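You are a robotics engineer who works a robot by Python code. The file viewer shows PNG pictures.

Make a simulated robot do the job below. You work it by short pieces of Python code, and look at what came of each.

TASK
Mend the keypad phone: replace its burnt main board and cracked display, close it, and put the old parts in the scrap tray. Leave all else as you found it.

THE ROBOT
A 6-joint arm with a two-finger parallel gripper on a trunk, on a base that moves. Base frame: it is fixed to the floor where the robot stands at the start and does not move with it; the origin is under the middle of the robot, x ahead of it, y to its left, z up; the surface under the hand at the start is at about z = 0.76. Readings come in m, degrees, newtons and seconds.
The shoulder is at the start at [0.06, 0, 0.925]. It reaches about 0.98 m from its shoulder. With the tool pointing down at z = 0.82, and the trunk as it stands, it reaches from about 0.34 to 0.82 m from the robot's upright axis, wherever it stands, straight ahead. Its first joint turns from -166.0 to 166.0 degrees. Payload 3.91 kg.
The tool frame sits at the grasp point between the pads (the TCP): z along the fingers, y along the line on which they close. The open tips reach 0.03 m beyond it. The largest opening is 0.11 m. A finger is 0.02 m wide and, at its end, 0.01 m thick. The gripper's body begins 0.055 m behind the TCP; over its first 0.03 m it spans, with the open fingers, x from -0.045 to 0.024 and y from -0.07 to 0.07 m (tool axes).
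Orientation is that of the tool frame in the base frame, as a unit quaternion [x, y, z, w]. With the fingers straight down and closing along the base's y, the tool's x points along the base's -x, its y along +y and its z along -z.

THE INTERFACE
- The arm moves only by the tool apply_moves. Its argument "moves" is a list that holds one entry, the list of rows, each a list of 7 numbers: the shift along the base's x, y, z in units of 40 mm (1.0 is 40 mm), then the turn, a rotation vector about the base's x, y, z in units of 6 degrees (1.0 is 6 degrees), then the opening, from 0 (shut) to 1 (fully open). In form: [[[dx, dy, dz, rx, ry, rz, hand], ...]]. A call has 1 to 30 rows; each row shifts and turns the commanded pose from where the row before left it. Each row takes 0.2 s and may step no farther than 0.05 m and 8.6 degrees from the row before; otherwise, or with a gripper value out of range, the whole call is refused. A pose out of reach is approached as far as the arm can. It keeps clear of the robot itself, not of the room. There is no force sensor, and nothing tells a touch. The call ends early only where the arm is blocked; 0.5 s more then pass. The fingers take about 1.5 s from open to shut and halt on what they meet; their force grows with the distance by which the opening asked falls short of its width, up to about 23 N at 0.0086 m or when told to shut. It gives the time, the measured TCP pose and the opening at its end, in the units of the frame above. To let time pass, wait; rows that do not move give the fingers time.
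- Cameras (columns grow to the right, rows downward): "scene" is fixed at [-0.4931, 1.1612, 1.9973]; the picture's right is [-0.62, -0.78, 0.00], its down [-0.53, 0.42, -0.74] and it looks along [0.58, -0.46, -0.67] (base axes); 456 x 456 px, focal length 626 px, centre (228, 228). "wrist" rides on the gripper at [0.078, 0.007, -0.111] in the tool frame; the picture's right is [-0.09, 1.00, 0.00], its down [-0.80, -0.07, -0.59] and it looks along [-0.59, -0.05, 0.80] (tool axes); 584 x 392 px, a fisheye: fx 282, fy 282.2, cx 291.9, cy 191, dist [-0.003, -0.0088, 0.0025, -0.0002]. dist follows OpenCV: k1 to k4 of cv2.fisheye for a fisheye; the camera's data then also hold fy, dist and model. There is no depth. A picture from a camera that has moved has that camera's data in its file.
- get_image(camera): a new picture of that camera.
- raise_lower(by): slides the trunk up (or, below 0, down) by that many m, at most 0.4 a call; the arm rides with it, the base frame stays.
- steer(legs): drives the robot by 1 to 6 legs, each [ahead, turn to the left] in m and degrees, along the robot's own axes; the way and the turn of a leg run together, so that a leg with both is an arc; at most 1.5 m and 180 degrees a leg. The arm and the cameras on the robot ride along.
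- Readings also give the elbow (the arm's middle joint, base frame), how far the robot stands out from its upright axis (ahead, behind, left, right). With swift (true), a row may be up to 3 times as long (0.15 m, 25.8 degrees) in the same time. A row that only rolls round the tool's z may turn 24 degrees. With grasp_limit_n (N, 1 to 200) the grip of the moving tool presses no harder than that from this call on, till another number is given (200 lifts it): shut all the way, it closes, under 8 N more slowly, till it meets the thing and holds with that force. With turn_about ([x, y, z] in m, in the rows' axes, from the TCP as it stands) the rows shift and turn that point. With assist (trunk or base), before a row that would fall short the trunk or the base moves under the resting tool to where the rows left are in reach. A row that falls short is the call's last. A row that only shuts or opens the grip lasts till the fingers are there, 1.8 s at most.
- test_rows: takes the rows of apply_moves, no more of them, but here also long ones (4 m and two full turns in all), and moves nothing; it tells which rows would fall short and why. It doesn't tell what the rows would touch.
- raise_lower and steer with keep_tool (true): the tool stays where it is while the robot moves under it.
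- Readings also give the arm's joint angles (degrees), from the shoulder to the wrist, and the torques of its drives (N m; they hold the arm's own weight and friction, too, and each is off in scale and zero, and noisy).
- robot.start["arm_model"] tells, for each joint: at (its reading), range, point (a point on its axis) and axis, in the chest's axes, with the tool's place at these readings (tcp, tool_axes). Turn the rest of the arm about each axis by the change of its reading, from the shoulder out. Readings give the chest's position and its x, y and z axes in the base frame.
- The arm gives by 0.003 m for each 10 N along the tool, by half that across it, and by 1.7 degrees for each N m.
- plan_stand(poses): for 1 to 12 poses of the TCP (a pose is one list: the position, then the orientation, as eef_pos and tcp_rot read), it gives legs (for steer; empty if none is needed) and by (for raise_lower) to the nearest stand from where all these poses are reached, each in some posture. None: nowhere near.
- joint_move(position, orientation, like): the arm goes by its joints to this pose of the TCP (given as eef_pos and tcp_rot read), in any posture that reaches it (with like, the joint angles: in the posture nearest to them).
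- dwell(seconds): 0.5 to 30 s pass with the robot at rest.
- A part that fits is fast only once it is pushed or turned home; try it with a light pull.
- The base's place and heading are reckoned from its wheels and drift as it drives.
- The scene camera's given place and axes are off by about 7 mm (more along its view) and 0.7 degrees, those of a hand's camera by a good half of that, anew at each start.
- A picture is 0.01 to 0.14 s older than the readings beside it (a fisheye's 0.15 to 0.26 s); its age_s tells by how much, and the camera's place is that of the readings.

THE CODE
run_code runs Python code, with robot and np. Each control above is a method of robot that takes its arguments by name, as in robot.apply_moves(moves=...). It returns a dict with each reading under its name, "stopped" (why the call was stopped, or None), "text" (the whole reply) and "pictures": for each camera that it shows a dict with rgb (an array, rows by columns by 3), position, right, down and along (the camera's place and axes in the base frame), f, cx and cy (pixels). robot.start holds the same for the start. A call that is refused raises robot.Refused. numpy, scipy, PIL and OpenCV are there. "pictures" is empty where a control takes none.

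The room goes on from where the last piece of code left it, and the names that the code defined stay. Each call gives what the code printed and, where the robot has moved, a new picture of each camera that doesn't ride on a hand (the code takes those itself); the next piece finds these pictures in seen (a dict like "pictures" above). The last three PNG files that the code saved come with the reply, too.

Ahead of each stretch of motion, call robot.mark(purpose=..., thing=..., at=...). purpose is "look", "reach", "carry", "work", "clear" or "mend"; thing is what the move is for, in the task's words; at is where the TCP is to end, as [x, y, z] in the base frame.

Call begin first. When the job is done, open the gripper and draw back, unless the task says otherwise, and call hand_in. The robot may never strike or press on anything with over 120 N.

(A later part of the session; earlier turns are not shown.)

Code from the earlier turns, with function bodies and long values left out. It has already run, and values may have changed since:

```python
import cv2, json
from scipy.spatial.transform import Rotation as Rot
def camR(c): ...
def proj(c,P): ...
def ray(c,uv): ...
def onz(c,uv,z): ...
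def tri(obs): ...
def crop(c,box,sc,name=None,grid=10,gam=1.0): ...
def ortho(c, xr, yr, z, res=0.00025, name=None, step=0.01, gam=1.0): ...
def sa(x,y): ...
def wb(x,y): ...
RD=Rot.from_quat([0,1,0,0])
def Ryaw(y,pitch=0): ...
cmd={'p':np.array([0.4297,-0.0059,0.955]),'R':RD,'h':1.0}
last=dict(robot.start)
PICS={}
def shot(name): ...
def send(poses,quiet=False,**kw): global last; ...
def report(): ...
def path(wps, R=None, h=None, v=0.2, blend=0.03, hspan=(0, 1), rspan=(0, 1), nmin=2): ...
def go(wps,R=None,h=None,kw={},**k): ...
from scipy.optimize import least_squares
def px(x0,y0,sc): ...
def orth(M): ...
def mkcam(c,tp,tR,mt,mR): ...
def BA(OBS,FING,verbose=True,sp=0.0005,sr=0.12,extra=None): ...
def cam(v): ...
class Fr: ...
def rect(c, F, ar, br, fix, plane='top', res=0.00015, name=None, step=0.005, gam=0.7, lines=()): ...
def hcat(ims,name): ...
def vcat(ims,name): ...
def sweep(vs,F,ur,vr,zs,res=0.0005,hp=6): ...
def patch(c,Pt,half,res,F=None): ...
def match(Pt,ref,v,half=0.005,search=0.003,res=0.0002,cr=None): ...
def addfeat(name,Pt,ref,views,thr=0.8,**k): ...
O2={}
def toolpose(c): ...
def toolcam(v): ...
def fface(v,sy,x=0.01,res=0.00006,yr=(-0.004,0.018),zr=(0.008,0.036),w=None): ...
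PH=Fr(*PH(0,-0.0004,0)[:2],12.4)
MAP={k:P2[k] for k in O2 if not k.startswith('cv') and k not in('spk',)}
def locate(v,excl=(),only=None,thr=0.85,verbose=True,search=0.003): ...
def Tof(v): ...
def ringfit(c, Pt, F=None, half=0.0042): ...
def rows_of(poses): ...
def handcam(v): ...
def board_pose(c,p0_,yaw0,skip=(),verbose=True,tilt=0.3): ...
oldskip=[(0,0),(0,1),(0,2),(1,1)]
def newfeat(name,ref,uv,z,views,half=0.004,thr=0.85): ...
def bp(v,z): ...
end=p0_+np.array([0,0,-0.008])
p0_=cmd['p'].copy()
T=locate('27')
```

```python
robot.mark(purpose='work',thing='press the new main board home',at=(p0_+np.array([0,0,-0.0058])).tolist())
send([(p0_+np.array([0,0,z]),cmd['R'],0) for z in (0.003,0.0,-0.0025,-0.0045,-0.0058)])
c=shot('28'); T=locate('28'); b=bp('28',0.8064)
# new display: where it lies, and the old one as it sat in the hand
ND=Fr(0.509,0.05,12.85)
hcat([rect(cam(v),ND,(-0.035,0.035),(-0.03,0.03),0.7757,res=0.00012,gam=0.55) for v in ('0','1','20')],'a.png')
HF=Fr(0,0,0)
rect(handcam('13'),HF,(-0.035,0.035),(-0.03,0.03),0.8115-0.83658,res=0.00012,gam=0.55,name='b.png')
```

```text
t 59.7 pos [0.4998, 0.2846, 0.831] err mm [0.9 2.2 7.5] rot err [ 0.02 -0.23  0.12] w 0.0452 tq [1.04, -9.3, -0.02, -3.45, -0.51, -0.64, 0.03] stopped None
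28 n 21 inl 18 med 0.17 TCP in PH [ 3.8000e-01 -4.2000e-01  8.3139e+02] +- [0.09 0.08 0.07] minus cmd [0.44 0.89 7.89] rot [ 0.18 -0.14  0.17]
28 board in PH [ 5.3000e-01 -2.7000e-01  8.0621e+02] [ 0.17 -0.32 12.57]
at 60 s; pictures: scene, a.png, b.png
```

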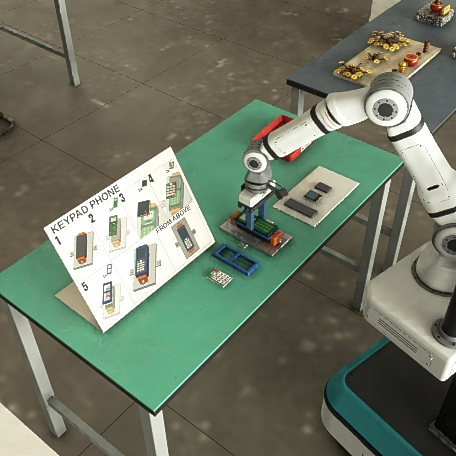

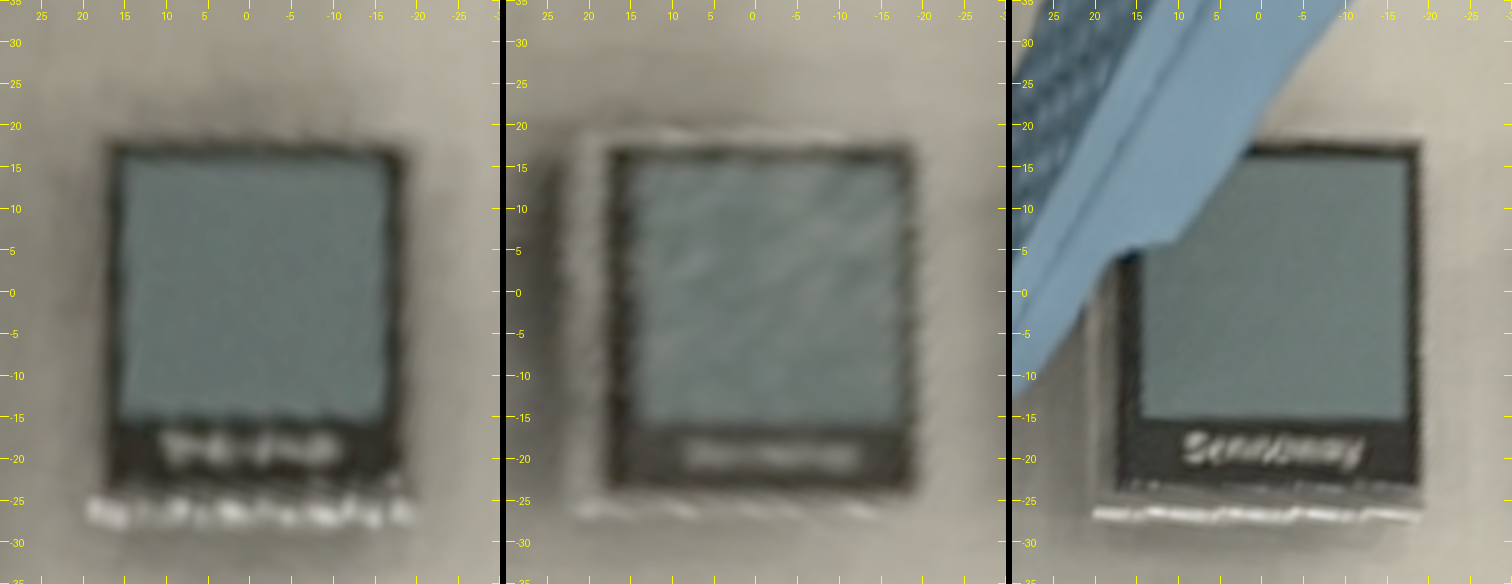

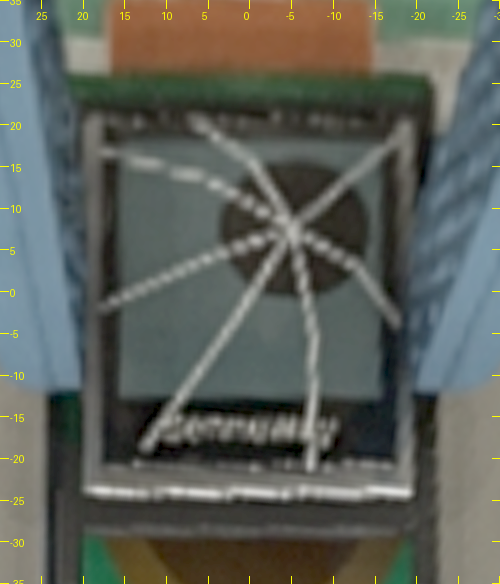

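```python
robot.mark(purpose='clear',thing='new main board',at=PH(0,0,0.86).tolist())
pn=p0_+np.array([0,0,0.0015])
send([(p0_+np.array([0,0,-0.002]),cmd['R'],0),(pn,cmd['R'],0),(pn,cmd['R'],0.53)],quiet=True)
c=shot('29'); T=locate('29'); b=bp('29',0.8064)
ND=Fr(*ND(-0.00305,-0.0006,0)[:2],12.7)
tgt=ND(0.0002,0.0003,0.8021)
robot.mark(purpose='reach',thing='new display',at=tgt.tolist())
Rn=Ryaw(12.6)
ps=path([pn+np.array([0,0,0.035]),ND(0.0002,0.0003,0.86),ND(0.0002,0.0003,0.812)],R=Rn,h=0.48,v=0.18,blend=0.035,hspan=(0.3,0.8))
ps+=[(ND(0.0002,0.0003,z),Rn,0.48) for z in (0.8065,0.8035,0.8021)]
send(ps)
c=shot('30'); T=locate('30'); print('in ND',(ND.inv(T[0])*1000).round(2))
crop(c,(0,0,584,392),2,'w.png',grid=50)
hcat([rect(handcam(v),HF,(-0.035,0.035),(-0.03,0.03),-0.0251,res=0.0001,gam=0.55) for v in ('13','30')],'a.png')
```

```text
29 n 29 inl 27 med 0.22 TCP in PH [ 5.1000e-01 -3.7000e-01  8.3056e+02] +- [0.08 0.07 0.07] minus cmd [ 0.56  0.94 -0.24] rot [ 0.15 -0.19  0.19]
29 board in PH [ 5.4000e-01 -2.2000e-01  8.0626e+02] [ 0.13 -0.06 12.59]
t 63.8 pos [0.5075, 0.0511, 0.8002] err mm [ 1.2  2.  -1.9] rot err [-0.01  0.11  0.03] w 0.0527 tq [-0.07, -17.38, -0.1, -7.06, -0.02, 0.16, -0.01] stopped None
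30 n 8 inl 4 med 0.42 TCP in PH [ -43.75 -228.78  801.83] +- [0.1 0.1 0.1] minus cmd [-0.8   2.02 -0.27] rot [0.02 0.17 0.17]
in ND [-5.9000e-01  2.3200e+00  8.0183e+02]
at 64 s; pictures: scene, w.png, a.png
```

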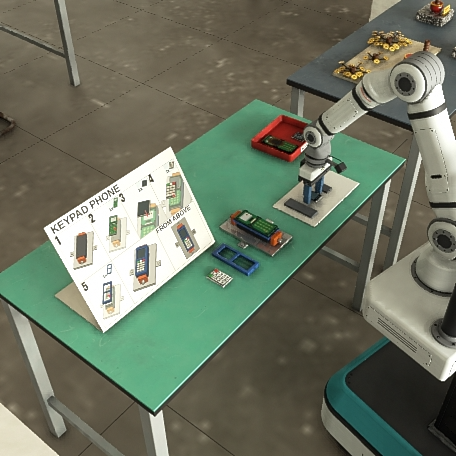

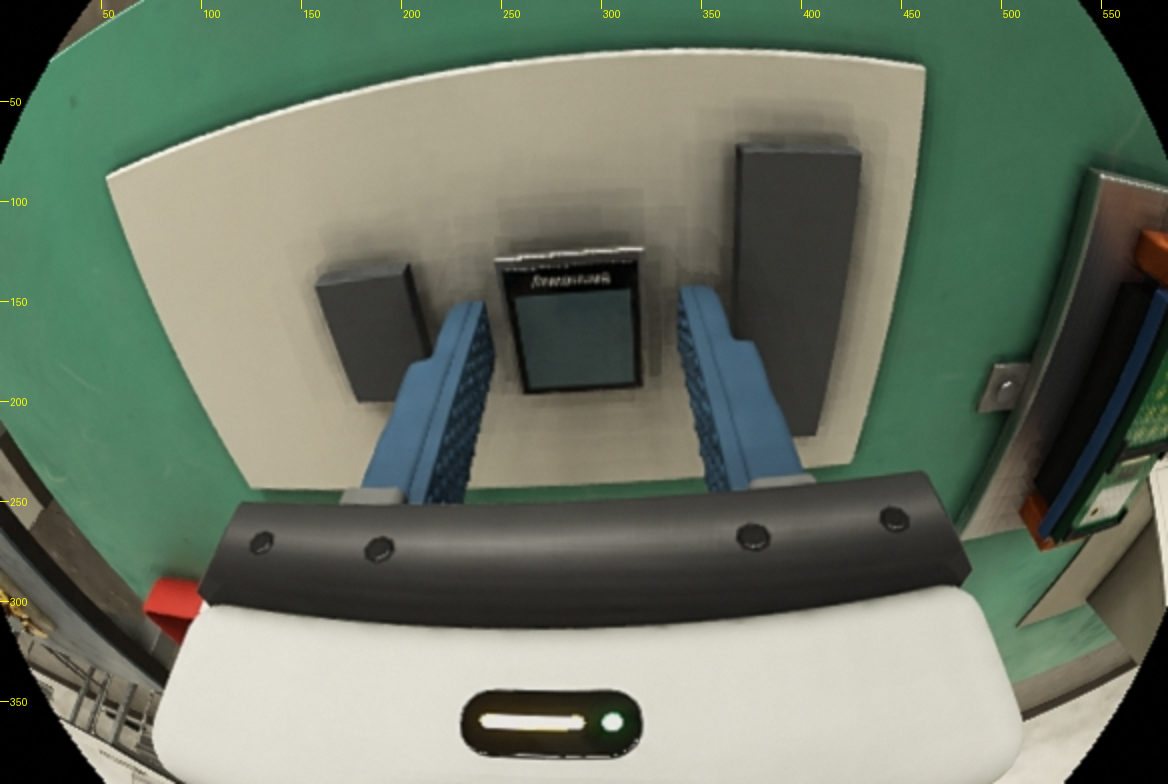

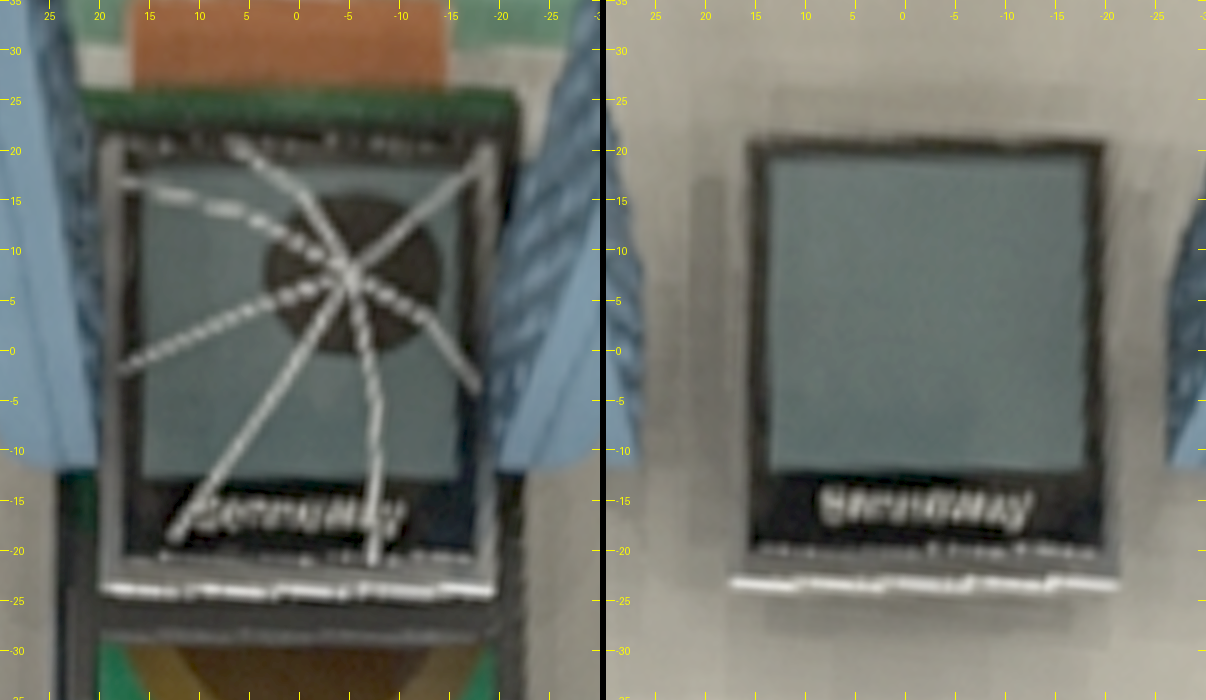

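```python
from scipy.ndimage import map_coordinates, gaussian_filter1d
def edges(c,segs,pose,chan=lambda a:a[...,1],win=0.0012,n=14):
    # segs: (A,B,normal,sign) in the part frame; returns list of (seg index, model point, uv)
    p_,R_=pose; G=chan(c['rgb'].astype(float)); out=[]
    t=np.arange(-win-0.0005,win+0.0005,0.00005)
    for si,(A,B,nrm,sg) in enumerate(segs):
        A,B,nrm=map(np.array,(A,B,nrm)); tv=(B-A)/np.linalg.norm(B-A)
        for s_ in np.linspace(0,1,n):
            M=A+(B-A)*s_
            pts=M+t[:,None,None]*nrm+np.linspace(-0.0007,0.0007,5)[None,:,None]*tv
            uv=proj(c,R_.apply(pts.reshape(-1,3))+p_)
            if uv[:,1].min()<1 or uv[:,1].max()>243: continue
            pr=map_coordinates(G,[uv[:,1],uv[:,0]],order=3).reshape(len(t),5).mean(1)
            d=sg*gaussian_filter1d(pr,4,order=1); k=10+d[10:-10].argmax()
            if k in(10,len(t)-11) or d[k]<0.25: continue
            tt=t[k]+0.00005*0.5*(d[k-1]-d[k+1])/(d[k-1]-2*d[k]+d[k+1])
            out.append((si,M,proj(c,R_.apply(M+tt*nrm)+p_)))
    return out
def edge_res(c,segs,E,p_,R_):
    r=[]
    for si,M,uv in E:
        d=R_.inv().apply(ray(c,uv)); o=R_.inv().apply(c['position']-p_); Q=o+d*(M[2]-o[2])/d[2]
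        r.append((Q-M)@np.array(segs[si][2]))
    return np.array(r)
def edge_pose(c,segs,p_,yaw,tilt=0.15,fixz=None,verbose=True,win=0.0012,**k):
    x=np.r_[p_,0,0,np.radians(yaw)]
    for it in range(3):
        E=edges(c,segs,(x[:3],Rot.from_rotvec(x[3:])),win=win if it==0 else 0.0007,**k)
        f=lambda x: np.r_[edge_res(c,segs,E,x[:3],Rot.from_rotvec(x[3:]))/0.00008,x[3:5]/np.radians(tilt),0 if fixz is None else (x[2]-fixz)/1e-5]
        s=least_squares(f,x,loss='cauchy',x_scale=0.001); x=s.x
    r=edge_res(c,segs,E,x[:3],Rot.from_rotvec(x[3:])); ids=np.array([e[0] for e in E])
    med=[round(float(np.median(r[ids==i]))*1000,2) if (ids==i).any() else None for i in range(len(segs))]
    if verbose: print(len(E),'pos',(x[:3]*1000).round(2),'rot',np.degrees(x[3:]).round(2),'seg res',med,'mad',(np.median(np.abs(r))*1000).round(3))
    return x[:3],Rot.from_rotvec(x[3:]),med
def scr_segs(hw=0.0158,a=-0.0128,b=0.0184):
    return [((a,-0.013,0),(a,0.013,0),(-1,0,0),-1),((b,-0.013,0),(b,0.013,0),(1,0,0),-1),((a+.002,hw,0),(b-.002,hw,0),(0,1,0),-1),((a+.002,-hw,0),(b-.002,-hw,0),(0,-1,0),-1)]
SC=scr_segs()
for v in ('13','14','15'): edge_pose(handcam(v),SC,np.array([0,0,-0.0251]),0,fixz=-0.02508)
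print('world'); 
for v in ('6','7b','12b','13','2'): p_,R_,m=edge_pose(cam(v),SC,PH(0.0296,-0.0003,0.8115),12.5,fixz=0.8115,verbose=False); print(v,(PH.inv(p_)*1000).round(2),np.degrees(R_.as_rotvec()).round(2),m)
edge_pose(handcam('30'),SC,np.array([0.0008,-0.0023,-0.0251]),0)
```

```text
51 pos [-2.000e-02  2.000e-01 -2.508e+01] rot [-0.    1.57 -0.45] seg res [-0.0, 0.02, -0.42, -0.06] mad 0.127
52 pos [-2.000e-02  8.000e-02 -2.508e+01] rot [ 0.05  1.7  -0.22] seg res [-0.0, 0.05, -0.29, -0.16] mad 0.163
50 pos [  0.07  -0.16 -25.08] rot [2.23 1.63 0.74] seg res [0.01, 0.01, -0.05, -0.2] mad 0.122
world
6 [2.977e+01 1.600e-01 8.115e+02] [ 0.07  1.23 12.46] [-0.02, -0.18, -0.3, -0.19]
7b [3.019e+01 2.900e-01 8.115e+02] [ 2.000e-02 -1.000e-02  1.368e+01] [0.01, None, -0.24, -0.15]
12b [ 2.962e+01 -2.500e-01  8.115e+02] [ 0.72  1.79 13.03] [-0.01, 0.01, -0.14, -0.22]
13 [ 2.949e+01 -1.200e-01  8.115e+02] [-0.    1.72 12.14] [-0.0, 0.02, -0.41, -0.06]
2 [2.968e+01 4.000e-02 8.115e+02] [1.000e-02 8.400e-01 1.295e+01] [-0.02, -0.15, -0.1, -0.3]
56 pos [  1.75  -2.2  -26.75] rot [-0.01  0.01 -0.07] seg res [-0.01, -0.01, 0.02, 0.01] mad 0.11
at 64 s; pictures: none, as the robot has not moved
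```

```python
for k in ('dispFR','dispFL','blkFR'): MAP.pop(k,None)
# temporary pads on the new board gave view 20; refine 21 from the same landmarks
p2=px(0,0,2)
VM=['0','1','2','6','7b','12b','16','17','22','24']
for n,xy,z,vs,hf in [('blk1',(171,307),0.7721,VM,0.004),('blk2',(218,405),0.7721,VM,0.004),('blk3',(270,403),0.7721,VM,0.004),('nd1',(345,297),0.7772,VM,0.008),('nd2',(333,398),0.7772,VM,0.004),('nd3',(305,314),0.7772,VM,0.004),('matA',(695,46),0.763,VM,0.004),('matB',(26,216),0.763,VM,0.005),('matC',(160,480),0.763,VM,0.005),('matD',(692,471),0.763,VM,0.005)]:
    newfeat(n,'20',p2(*xy),z,vs,half=hf,thr=0.8)
c=shot('30b'); T=locate('30b'); print('in ND',(ND.inv(T[0])*1000).round(2), [k for k in MAP if '30b' in O2[k]])
edge_pose(cam('30b'),scr_segs(),ND(0,0,0.7772),12.7,fixz=0.7772,tilt=0.001)
for v in ('12b','13','14','15','15b'): edge_pose(handcam(v),SC,np.array([0,0,-0.0251]),0,fixz=-0.02508 if v!='12b' else -0.02624,tilt=0.001)
edge_pose(handcam('30b'),SC,np.array([0.0008,-0.0023,-0.0251]),0,fixz=-0.02508,tilt=0.001)
```

```text
blk1 [ -63.2 -307.2  770.4] ['20', '1', '6', '7b'] 0.12
blk2 [ -19.4 -306.5  770.6] ['20', '0', '1', '2', '6', '7b', '16', '17', '22', '24'] 0.13
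blk3 [ -17.8 -281.9  769.1] ['20', '1', '2', '6', '7b', '12b', '16', '17', '22', '24'] 0.15
nd1 [ -59.6 -232.   776.2] ['20', '0', '1', '2', '12b', '16', '22', '24'] 0.37
nd2 [ -23.5 -248.7  776.1] ['20', '0', '1', '2', '6', '7b', '12b', '16', '17', '22', '24'] 0.16
nd3 [ -56.  -246.6  776.5] ['20', '0', '1', '2', '6', '12b', '16', '17', '22', '24'] 0.2
matA [-116.7 -128.4  763.4] ['20', '0', '1', '2', '6', '7b', '16', '17', '22', '24'] 0.15
matB [-116.3 -385.6  763.6] ['20', '0'] 0.02
matC [  32.4 -387.7  762.1] ['20', '0', '1', '6', '7b', '22', '24'] 0.13
matD [  32.1 -127.9  762.6] ['20', '1', '2', '6', '7b', '12b', '16', '17', '22', '24'] 0.15
30b n 13 inl 9 med 0.4 TCP in PH [ -43.77 -228.94  801.78] +- [0.09 0.13 0.09] minus cmd [-0.81  1.85 -0.32] rot [0.05 0.18 0.18]
in ND [-6.0000e-01  2.1500e+00  8.0178e+02] ['matNL', 'matNR', 'plNR', 'blk1', 'blk2', 'nd2', 'nd3', 'matB', 'matD']
55 pos [505.96  48.94 777.2 ] rot [ 0.   0.  12.4] seg res [-0.14, -0.44, -0.24, -0.18] mad 0.231
53 pos [  3.09   0.47 -28.41] rot [ 0.   0.  -0.1] seg res [-0.07, -0.02, 0.07, 0.03] mad 0.106
53 pos [  0.06  -0.08 -25.08] rot [0.   0.   0.12] seg res [-0.09, -0.42, -0.11, -0.34] mad 0.273
52 pos [  0.08  -0.04 -25.08] rot [0.   0.   0.22] seg res [-0.05, -0.42, -0.12, -0.3] mad 0.234
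52 pos [  0.14  -0.06 -25.08] rot [0.   0.   0.08] seg res [-0.05, -0.37, -0.13, -0.36] mad 0.282
53 pos [  0.06   0.03 -25.08] rot [0.   0.   0.22] seg res [-0.17, -0.42, -0.16, -0.3] mad 0.26
56 pos [  1.61  -2.19 -26.54] rot [ 0.   0.  -0.1] seg res [-0.04, -0.03, 0.03, 0.01] mad 0.099
at 64 s; pictures: none, as the robot has not moved
```

```python
def edge_pose(c,segs,p_,yaw,tilt=0.15,fixz=None,verbose=True,win=0.0012,**k):
    x=np.r_[p_,0,0,np.radians(yaw)]
    if fixz is not None: x[2]=fixz
    for it in range(4):
        E=edges(c,segs,(x[:3],Rot.from_rotvec(x[3:])),win=win if it==0 else 0.0008,**k); wt=np.ones(len(E))
        for j in range(3):
            f=lambda x: np.r_[wt*edge_res(c,segs,E,x[:3],Rot.from_rotvec(x[3:]))/0.00012,x[3:5]/np.radians(tilt),0 if fixz is None else (x[2]-fixz)/1e-6]
            x=least_squares(f,x,x_scale=0.001).x
            r=edge_res(c,segs,E,x[:3],Rot.from_rotvec(x[3:])); wt=1/np.sqrt(1+(r/0.0003)**2)
    ids=np.array([e[0] for e in E])
    med=[round(float(np.median(r[ids==i]))*1000,2) if (ids==i).any() else None for i in range(len(segs))]
    if verbose: print(len(E),'pos',(x[:3]*1000).round(2),'rot',np.degrees(x[3:]).round(2),'seg res',med,'mad',(np.median(np.abs(r))*1000).round(3))
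    return x[:3],Rot.from_rotvec(x[3:]),med
SC=scr_segs(0.01557,-0.01257,0.01817)
for v in ('13','14','30b'): edge_pose(handcam(v),SC,np.array([0,0,-0.0251]) if v!='30b' else np.array([0.0008,-0.0022,-0.025]),0,tilt=0.02)
g=cmd['p']+ND.R@np.array([0.0005,-0.002,0.0006])
robot.mark(purpose='reach',thing='new display',at=g.tolist())
send([(g,cmd['R'],0.46),(g,cmd['R'],0.45),(g,cmd['R'],0.0)],grasp_limit_n=200)
c=shot('31'); T=locate('31'); print('in ND',(ND.inv(T[0])*1000).round(2))
edge_pose(handcam('31'),SC,np.array([0.0003,0,-0.0253]),0,tilt=0.02)
hcat([crop(PICS[v],(220,90,360,220),5,gam=0.55,grid=20) for v in ('13','31')],'a.png')
```

```text
53 pos [ 2.000e-02  2.000e-02 -2.524e+01] rot [ 0.    0.   -0.19] seg res [-0.01, -0.05, 0.02, 0.02] mad 0.127
54 pos [-1.000e-02  3.000e-02 -2.518e+01] rot [ 0.    0.   -0.16] seg res [-0.02, -0.04, 0.02, 0.0] mad 0.132
56 pos [  0.36  -1.99 -24.52] rot [-0.    0.   -0.09] seg res [-0.01, -0.05, -0.01, 0.04] mad 0.109
t 65.0 pos [0.5077, 0.0487, 0.8033] err mm [0.5 1.5 0.6] rot err [0.11 0.01 0.03] w 0.0391 tq [-0.15, -16.45, -0.07, -6.79, -0.04, 0.07, -0.02] stopped None
31 n 13 inl 7 med 0.38 TCP in PH [ -42.93 -230.99  802.47] +- [0.08 0.1  0.08] minus cmd [-0.48  1.8  -0.23] rot [0.06 0.23 0.19]
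in ND [2.3000e-01 1.0000e-01 8.0247e+02]
56 pos [ -0.5    0.07 -25.07] rot [ 0.   -0.    0.09] seg res [0.01, -0.01, 0.01, -0.02] mad 0.084
at 65 s; pictures: scene, a.png
```

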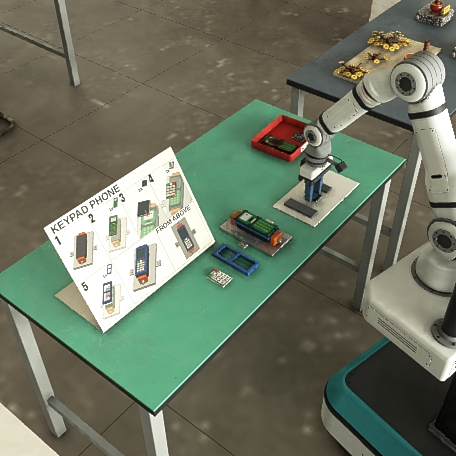

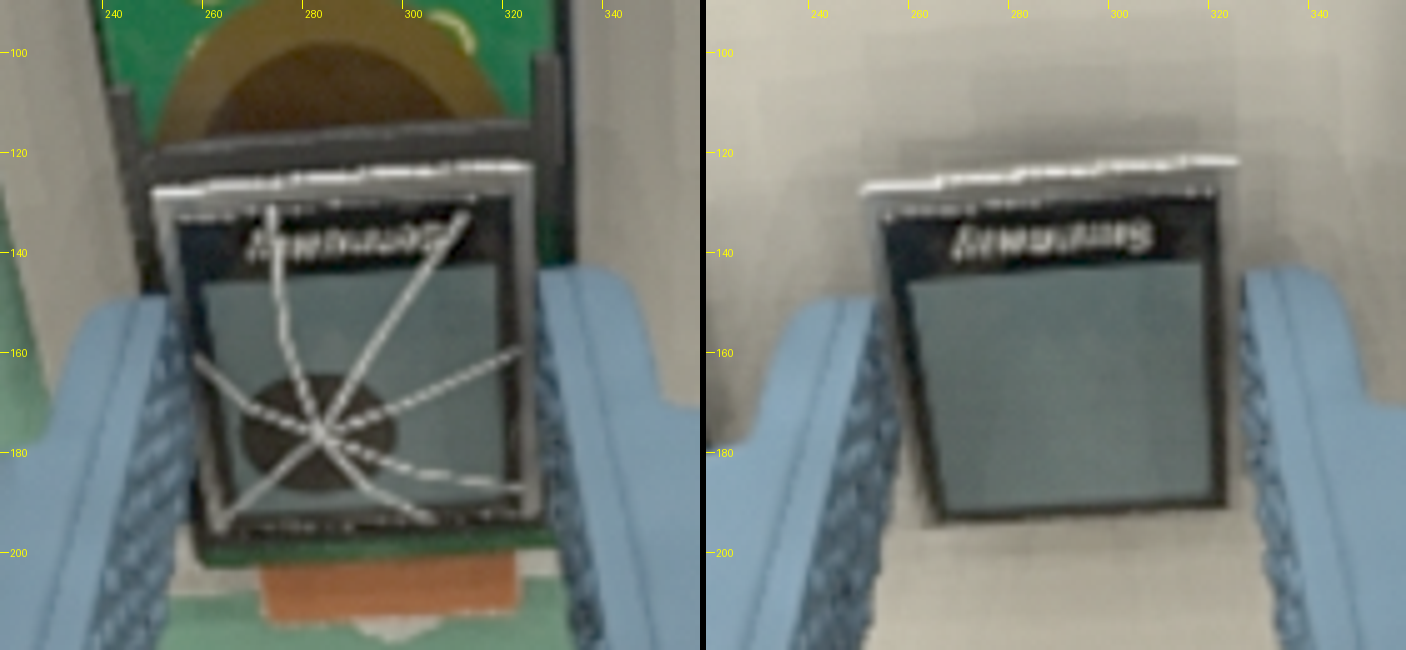

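```python
for k in ('nd1','nd2','nd3'): MAP.pop(k,None)
tgt=PH(0.0307,-0.0011,0.8405)
Rb=Ryaw(12.4)
robot.mark(purpose='carry',thing='new display to its pocket',at=tgt.tolist())
ps=path([cmd['p']+np.array([0,0,0.06]),PH(0.0307,-0.0011,0.868),PH(0.0307,-0.0011,0.847)],R=Rb,v=0.15,blend=0.035)
ps+=[(PH(0.0307,-0.0011,z),Rb,0.0) for z in (0.843,0.8412,0.8405)]
send(ps)
c=shot('32'); T=locate('32')
def disp_in_board(v,z,skip=['h2'],zd=-0.0251):
    pb,Rb_=board_pose(handcam(v),np.array([-0.0297,0.0002,z]),0,skip=skip,verbose=False,tilt=0.15)
    pd,Rd,_=edge_pose(handcam(v),SC,np.array([0,0,zd]),0,tilt=0.02,fixz=zd,verbose=False)
    rel=Rb_.inv().apply(pd-pb); print(v,'board in hand',(pb*1000).round(2),np.degrees(Rb_.as_rotvec()).round(2),'display in board',(rel*1000).round(2),'yaw',np.degrees((Rb_.inv()*Rd).as_rotvec()).round(2)); return rel
ref_d=disp_in_board('13',-0.0301,skip=oldskip+['h2']); disp_in_board('14',-0.0497,skip=oldskip+['h2']); disp_in_board('12b',-0.0312,skip=oldskip+['h2'],zd=-0.0262) if False else None
disp_in_board('32',0.8064-T[0][2])
hcat([crop(PICS[v],(200,0,380,230),4,gam=0.6,grid=20) for v in ('13','32')],'a.png')
```

```text
t 68.7 pos [0.5307, 0.2903, 0.8399] err mm [ 1.8  1.1 -0.6] rot err [-0.01  0.11  0.23] w 0.0391 tq [0.15, -20.74, -0.02, -8.3, 0.04, 0.16, -0.05] stopped None
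32 n 21 inl 20 med 0.18 TCP in PH [ 31.46  -0.89 840.18] +- [0.13 0.1  0.1 ] minus cmd [ 0.76  0.21 -0.32] rot [0.21 0.16 0.32]
13 board in hand [-29.48   0.16 -30.16] [ 0.02 -0.   -0.03] display in board [29.41 -0.1   5.05] yaw [-0.02  0.01 -0.14]
14 board in hand [-29.11   0.08 -49.99] [ 0.01  0.01 -0.1 ] display in board [2.905e+01 2.000e-02 2.489e+01] yaw [-0.01 -0.   -0.04]
Traceback (most recent call last):
  File "code49", line 15, in <module>
    disp_in_board('32',0.8064-T[0][2])
    ~~~~~~~~~~~~~^^^^^^^^^^^^^^^^^^^^^
  File "code49", line 11, in disp_in_board
    pb,Rb_=board_pose(handcam(v),np.array([-0.0297,0.0002,z]),0,skip=skip,verbose=False,tilt=0.15)
           ~~~~~~~~~~^^^^^^^^^^^^^^^^^^^^^^^^^^^^^^^^^^^^^^^^^^^^^^^^^^^^^^^^^^^^^^^^^^^^^^^^^^^^^
  File "code36", line 21, in board_pose
    s=least_squares(f,np.r_[p0_,0,0,np.radians(yaw0)],loss='soft_l1',x_scale=0.001)
  File "code36", line 20, in f
    def f(x): return np.r_[((proj(c,M@(Rot.from_rotvec(x[3:]).as_matrix()).T+x[:3])-UV)/0.1).ravel(),x[3:5]/np.radians(tilt)]
                                    ~^~~~~~~~~~~~~~~~~~~~~~~~~~~~~~~~~~~~~~~
ValueError: matmul: Input operand 1 has a mismatch in its core dimension 0, with gufunc signature (n?,k),(k,m?)->(n?,m?) (size 3 is different from 0)
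at 69 s; pictures: scene
```

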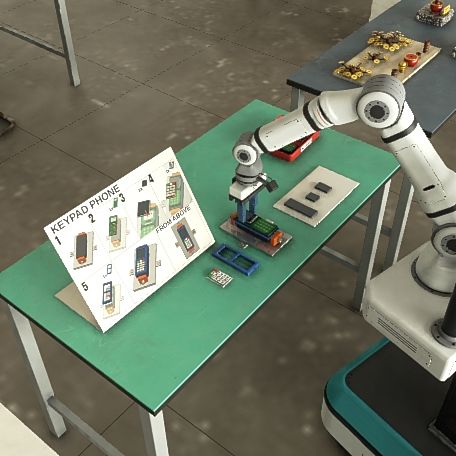

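```python
def board_in_hand(v,skip=['h2'],b0=(0.0004,-0.00025,0.8063)):
    p_,R_=PICS[v]['T']; Rh=R_*RD.inv(); g=Rh.inv().apply(PH(*b0)-p_)
    yaw=np.degrees((Rh.inv()*Rot.from_euler('z',12.55,degrees=True)).as_rotvec()[2])
    return board_pose(handcam(v),g,yaw,skip=skip,verbose=False,tilt=0.15)
def disp_in_board(v,skip=['h2'],zd=-0.0251,ud=-0.0004):
    pb,Rb_=board_in_hand(v,skip)
    pd,Rd,_=edge_pose(handcam(v),SC,np.array([ud,0,zd]),0,tilt=0.02,fixz=zd,verbose=False)
    rel=Rb_.inv().apply(pd-pb); print(v,'board in hand',(pb*1000).round(2),np.degrees(Rb_.as_rotvec()).round(2),'disp in hand',(pd*1000).round(2),'display in board',(rel*1000).round(2),'yaw',np.degrees((Rb_.inv()*Rd).as_rotvec()).round(2)); return rel
c=shot('32b'); locate('32b'); rel=disp_in_board('32b')
hcat([crop(PICS[v],(200,0,380,230),4,gam=0.6,grid=20) for v in ('13','32b')],'a.png')
```

```text
32b n 21 inl 20 med 0.17 TCP in PH [ 31.48  -0.92 840.17] +- [0.13 0.1  0.1 ] minus cmd [ 0.78  0.18 -0.33] rot [0.22 0.17 0.33]
32b board in hand [-30.89   0.59 -34.04] [ 0.01 -0.02 -0.1 ] disp in hand [ -0.5    0.06 -25.1 ] display in board [30.4  -0.47  8.93] yaw [-0.01  0.03  0.14]
at 69 s; pictures: a.png
```

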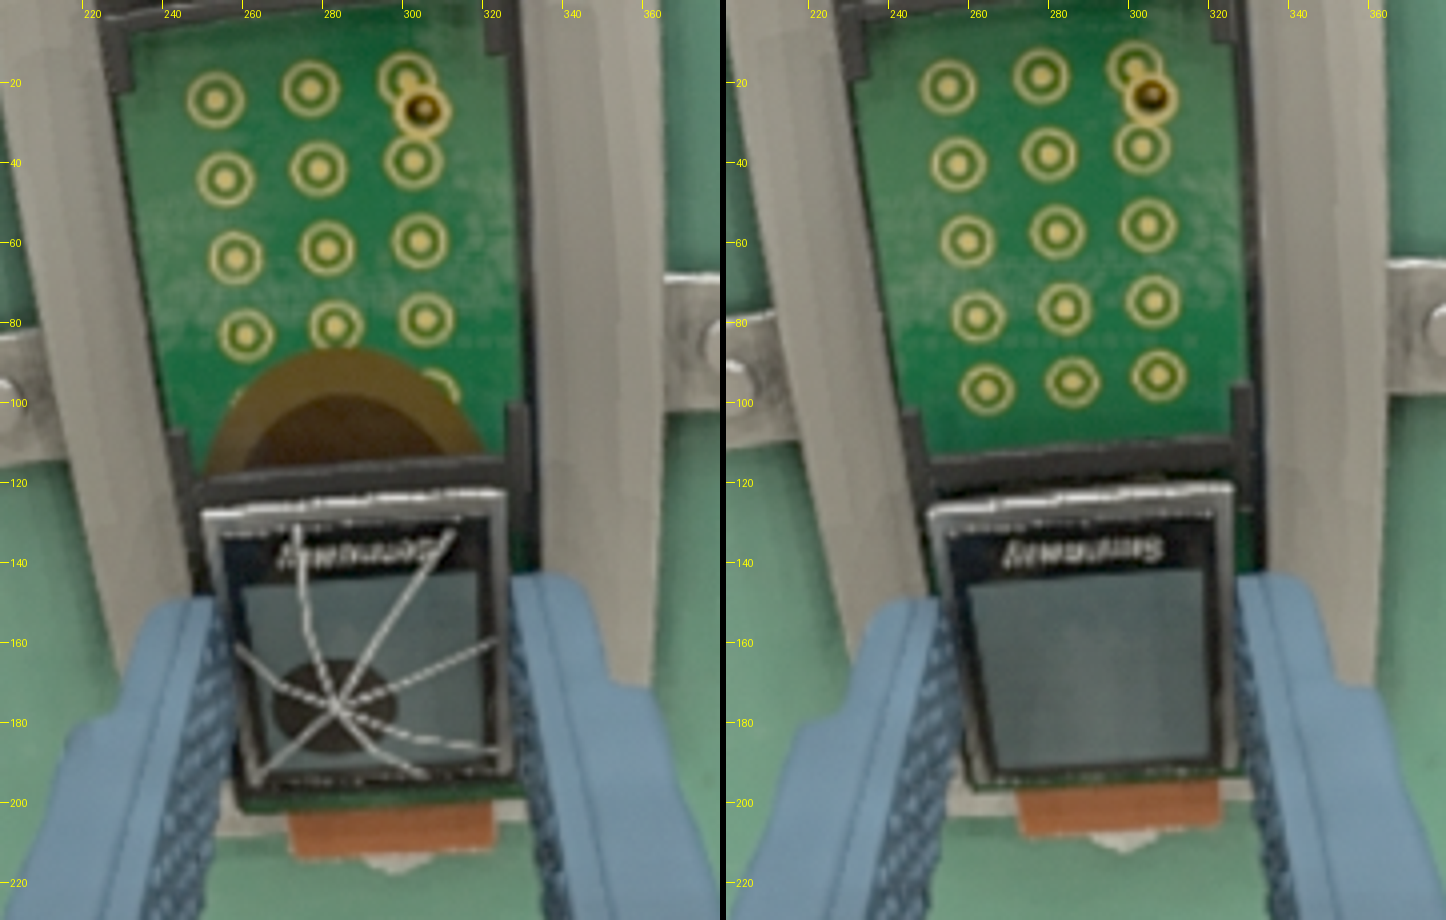

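```python
p1=cmd['p']+PH.R@np.array([-0.0007,0.0003,-0.0006]); p2_=p1+np.array([0,0,-0.0009])
robot.mark(purpose='carry',thing='new display into its pocket',at=p2_.tolist())
send([(p1,cmd['R'],0),(p2_,cmd['R'],0)])
c=shot('33'); locate('33'); rel=disp_in_board('33')
```

```text
t 69.4 pos [0.5296, 0.2895, 0.8384] err mm [ 1.4  0.1 -0.6] rot err [0.11 0.01 0.23] w 0.0391 tq [-0.28, -21.22, 0.05, -7.71, -0.14, 0.1, 0.03] stopped None
33 n 21 inl 18 med 0.14 TCP in PH [ 30.64  -0.85 839.4 ] +- [0.12 0.1  0.1 ] minus cmd [ 0.64 -0.05  0.4 ] rot [0.18 0.18 0.3 ]
33 board in hand [-30.12   0.57 -33.2 ] [ 0.02 -0.03 -0.11] disp in hand [ -0.49   0.07 -25.1 ] display in board [29.63 -0.45  8.08] yaw [-0.02  0.03  0.11]
at 69 s; pictures: scene
```

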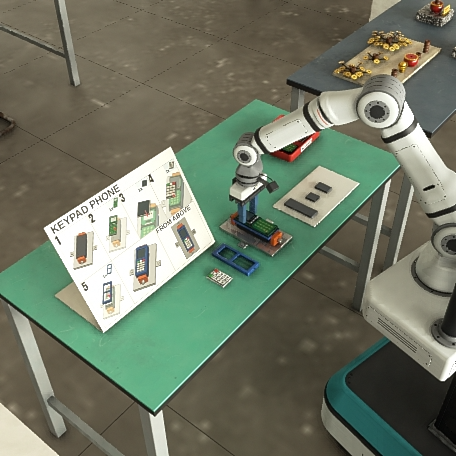

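```python
p0_=cmd['p']+PH.R@np.array([-0.0001,0.00035,0])
end=p0_+np.array([0,0,-0.0048])
robot.mark(purpose='work',thing='press the new display home',at=end.tolist())
send([(p0_+np.array([0,0,-z]),cmd['R'],0) for z in (0.0007,0.0017,0.0028,0.0039,0.0048)])
c=shot('34'); locate('34'); rel=disp_in_board('34')
hcat([crop(PICS[v],(220,70,360,220),5,gam=0.55,grid=20) for v in ('13','34')],'a.png')
```

```text
t 70.5 pos [0.5275, 0.2893, 0.8358] err mm [-0.5 -0.4  1.6] rot err [0.11 0.01 0.23] w 0.0391 tq [-0.27, -18.53, -0.04, -6.71, -0.13, -0.12, 0.06] stopped None
34 n 20 inl 18 med 0.11 TCP in PH [ 3.0260e+01 -8.0000e-02  8.3658e+02] +- [0.14 0.09 0.09] minus cmd [0.36 0.37 2.38] rot [0.23 0.19 0.3 ]
34 board in hand [-29.88  -0.16 -30.2 ] [ 0.01 -0.02 -0.15] disp in hand [ -0.51   0.07 -25.1 ] display in board [29.38  0.31  5.09] yaw [-0.01  0.02  0.2 ]
at 71 s; pictures: scene, a.png
```

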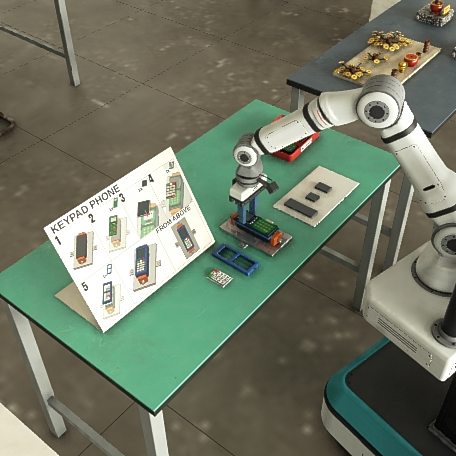

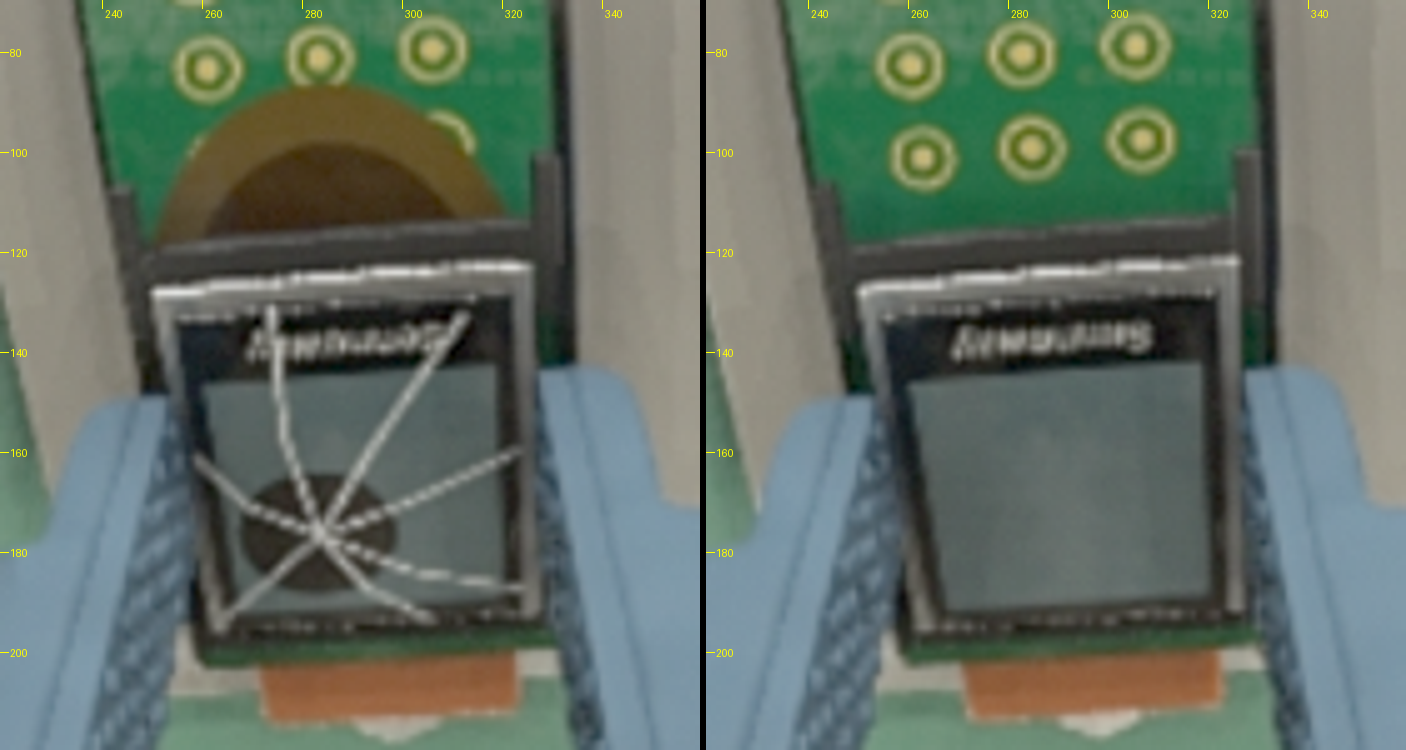

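```python
def tpose(cref,pose_ref,pts,c,guess,half=0.004,search=0.003,tilt=0.1,thr=0.8,verbose=True,fixz=None):
    # pose of a flat-topped part in camera c, by patches taken from the reference camera
    res=0.0002; x=np.r_[guess[0],guess[1].as_rotvec()]
    def pt(cc,pose,M,h):
        a=np.arange(h,-h-1e-9,-res); A,B=np.meshgrid(a,a,indexing='ij')
        Pw=pose[1].apply((M+np.stack([A,B,0*A],-1)).reshape(-1,3))+pose[0]
        uv=proj(cc,Pw).reshape(len(a),len(a),2).astype(np.float32)
        return cv2.GaussianBlur(cv2.remap(cc['rgb'],uv[...,0],uv[...,1],cv2.INTER_CUBIC).astype(np.float32),(0,0),1.5)
    for it in range(3):
        pose=(x[:3],Rot.from_rotvec(x[3:])); Ms=[];U=[]; sr=search if it==0 else 0.001
        for M in pts:
            r=cv2.matchTemplate(pt(c,pose,M,half+sr),pt(cref,pose_ref,M,half),cv2.TM_CCOEFF_NORMED); i,j=np.unravel_index(r.argmax(),r.shape)
            if min(i,j)==0 or max(i,j)==r.shape[0]-1 or r.max()<thr: continue
            di=0.5*(r[i-1,j]-r[i+1,j])/(r[i-1,j]-2*r[i,j]+r[i+1,j]); dj=0.5*(r[i,j-1]-r[i,j+1])/(r[i,j-1]-2*r[i,j]+r[i,j+1]); n=(r.shape[0]-1)/2
            Ms.append(M); U.append(proj(c,pose[1].apply(M+np.array([-(i+di-n)*res,-(j+dj-n)*res,0]))+pose[0]))
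        Ms=np.array(Ms);U=np.array(U); wt=np.ones((len(U),1))
        for j in range(3):
            f=lambda x: np.r_[(wt*(proj(c,Rot.from_rotvec(x[3:]).apply(Ms)+x[:3])-U)/0.12).ravel(),x[3:5]/np.radians(tilt),0 if fixz is None else (x[2]-fixz)/1e-6]
            x=least_squares(f,x,x_scale=0.001).x
            e=np.linalg.norm(proj(c,Rot.from_rotvec(x[3:]).apply(Ms)+x[:3])-U,axis=1); wt=(1/np.sqrt(1+(e/0.3)**2))[:,None]
    if verbose: print(len(U),'pos',(x[:3]*1000).round(2),'rot',np.degrees(x[3:]).round(2),'med px',np.median(e).round(2))
    return x[:3],Rot.from_rotvec(x[3:])
RZ=lambda a: Rot.from_euler('z',a,degrees=True)
KREF=(PH(-0.0276,-0.0002,0.81315),RZ(12.5))
KP=[np.array([0.0232-0.0105*i,0.0114*(j-1),0]) for i in range(5) for j in range(3)]
def key_hand(v,g=(0.0006,0,-0.0238),**k): return tpose(cam('7b'),KREF,KP,handcam(v),(np.array(g),RZ(0)),**k)
for v in ('9','10','11','11b'): key_hand(v)
for v in ('12b','16','17','24','34'):
    p_,R_=tpose(cam('7b'),KREF,KP,cam(v),(PH(-0.0295,0.1992,0.7685),RZ(12.5)),verbose=False,thr=0.7,fixz=0.7685); print(v,(PH.inv(p_)*1000).round(2),np.degrees(R_.as_rotvec()).round(2))
p0_=cmd['p'].copy()
robot.mark(purpose='work',thing='press the new display home',at=(p0_+np.array([0,0,-0.002])).tolist())
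send([(p0_+np.array([0,0,z]),cmd['R'],0) for z in (-0.001,-0.002)])
c=shot('35'); locate('35'); rel=disp_in_board('35')
```

```text
14 pos [  0.34  -0.05 -23.15] rot [-0.   -0.04  0.19] med px 0.17
13 pos [  0.36  -0.05 -23.16] rot [-0.01 -0.04  0.07] med px 0.16
13 pos [  0.31  -0.09 -23.25] rot [-0.01 -0.04  0.04] med px 0.2
14 pos [  0.47  -0.1  -24.71] rot [-0.03 -0.03  0.03] med px 0.16
12b [-30.47 200.25 768.5 ] [ 0.03  0.08 12.5 ]
16 [-30.38 200.21 768.5 ] [ 0.02  0.1  12.65]
17 [-30.35 200.59 768.5 ] [ 0.06  0.06 12.49]
24 [-30.25 200.17 768.5 ] [ 0.02  0.08 12.66]
34 [-30.38 200.29 768.5 ] [ 0.03  0.1  12.42]
t 71.0 pos [0.5275, 0.2893, 0.8357] err mm [-0.5 -0.4  3.5] rot err [0.11 0.01 0.23] w 0.0391 tq [-2.31, -15.11, -0.05, -5.09, 0.38, -0.04, 0.04] stopped None
35 n 15 inl 13 med 0.1 TCP in PH [ 30.1   -0.   836.53] +- [0.13 0.1  0.08] minus cmd [0.2  0.45 4.33] rot [0.22 0.05 0.26]
35 board in hand [-29.89  -0.16 -30.16] [ 0.01 -0.01 -0.14] disp in hand [ -0.49   0.06 -25.1 ] display in board [29.4   0.3   5.06] yaw [-0.01  0.01  0.1 ]
at 71 s; pictures: scene
```

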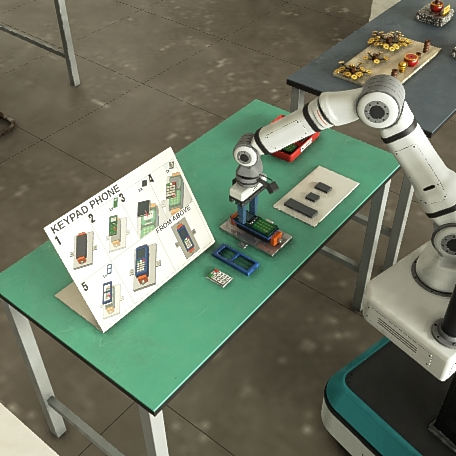

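```python
robot.mark(purpose='clear',thing='new display',at=PH(0.03,0,0.865).tolist())
pn=p0_+np.array([0,0,0.0028])
send([(p0_+np.array([0,0,0.001]),cmd['R'],0),(pn,cmd['R'],0),(pn,cmd['R'],0.48)],quiet=True)
c=shot('36'); locate('36')
pb,Rb_=board_in_hand('36'); pd,Rd,_=edge_pose(handcam('36'),SC,np.array([-0.0004,0,-0.0251]),0,tilt=0.02); print('display in board',(Rb_.inv().apply(pd-pb)*1000).round(2))
tgt=PH(-0.0306,0.2003,0.7910)
robot.mark(purpose='reach',thing='keypad',at=tgt.tolist())
ps=path([pn+np.array([0,0,0.032]),PH(-0.0306,0.2003,0.858),PH(-0.0306,0.2003,0.801)],v=0.18,blend=0.035)
ps+=[(PH(-0.0306,0.2003,z),cmd['R'],0.48) for z in (0.7955,0.7925,0.7910)]
send(ps)
c=shot('37'); key_hand('37',g=(0.0003,0,-0.024))
crop(c,(0,0,584,392),2,'w.png',grid=50)
hcat([crop(PICS[v],(220,70,360,220),5,gam=0.55,grid=20) for v in ('35','36')],'a.png')
```

```text
36 n 21 inl 19 med 0.14 TCP in PH [ 3.0390e+01 -1.3000e-01  8.3613e+02] +- [0.13 0.11 0.11] minus cmd [ 0.49  0.32 -0.87] rot [ 0.38  0.13 -0.17]
56 pos [ -0.47   0.08 -24.99] rot [0.   0.   0.24] seg res [0.02, 0.0, -0.01, -0.03] mad 0.097
display in board [29.52  0.26  4.96]
t 75.1 pos [0.4265, 0.4744, 0.7905] err mm [ 0.7  1.6 -0.5] rot err [ 0.11  0.01 -0.11] w 0.0529 tq [-0.19, -22.59, -0.03, -8.11, -0.08, 0.04, 0.0] stopped None
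Traceback (most recent call last):
  File "code54", line 12, in <module>
    c=shot('37'); key_hand('37',g=(0.0003,0,-0.024))
                  ~~~~~~~~^^^^^^^^^^^^^^^^^^^^^^^^^^
  File "code53", line 27, in key_hand
    def key_hand(v,g=(0.0006,0,-0.0238),**k): return tpose(cam('7b'),KREF,KP,handcam(v),(np.array(g),RZ(0)),**k)
                                                     ~~~~~^^^^^^^^^^^^^^^^^^^^^^^^^^^^^^^^^^^^^^^^^^^^^^^^^^^^^^
  File "code53", line 20, in tpose
    x=least_squares(f,x,x_scale=0.001).x
      ~~~~~~~~~~~~~^^^^^^^^^^^^^^^^^^^
  File "code53", line 19, in <lambda>
    f=lambda x: np.r_[(wt*(proj(c,Rot.from_rotvec(x[3:]).apply(Ms)+x[:3])-U)/0.12).ravel(),x[3:5]/np.radians(tilt),0 if fixz is None else (x[2]-fixz)/1e-6]
                                  ~~~~~~~~~~~~~~~~~~~~~~~~~~~~^^^^
ValueError: Expected input of shape (3,) or (P, 3), got (0,).
at 75 s; pictures: scene
```

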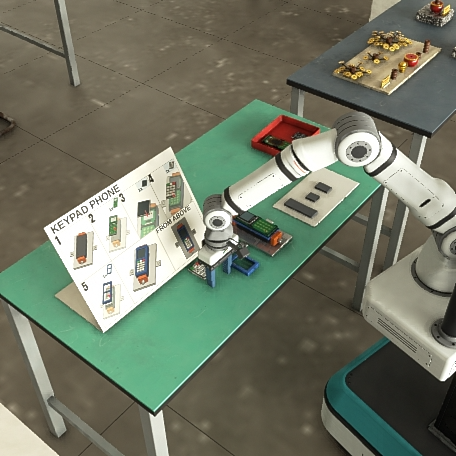

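```python
c=shot('37b')
crop(c,(0,0,584,392),2,'w.png',grid=50)
crop(seen['scene'],(180,205,300,300),10,'a.png',gam=0.7)
hcat([crop(PICS[v],(0,0,584,260),1,grid=0) for v in ('35','36')],'b.png')
print(last['text'])
```

```text
time_s: 75.1
eef_pos: [0.4265, 0.4744, 0.7905]
tcp_rot: [-0.107, 0.994, 0.001, 0.0]
width: 0.0529
joint angles: [-52.3, 40.9, 0.0, 88.8, 0.1, 50.2, 40.0]
joint torques: [-0.19, -22.59, -0.03, -8.11, -0.08, 0.04, 0.0]
elbow: [0.2378, 0.2296, 1.2045]
joints allow a turn about the tool's z of: [130.0, -210.0]
trunk travel left (down, up): [-0.35, 0.26]
robot x, y, heading: [0.0006, 0.0009, 0.1]
stands out: [0.485, 0.26, 0.534, 0.263]
chest position: [-0.0001, -0.0004, 0.9251]
chest axes: [[1.0, 0.0, -0.0001], [0.0, 1.0, -0.0001], [0.0001, 0.0001, 1.0]]
at 75 s; pictures: w.png, a.png, b.png
```

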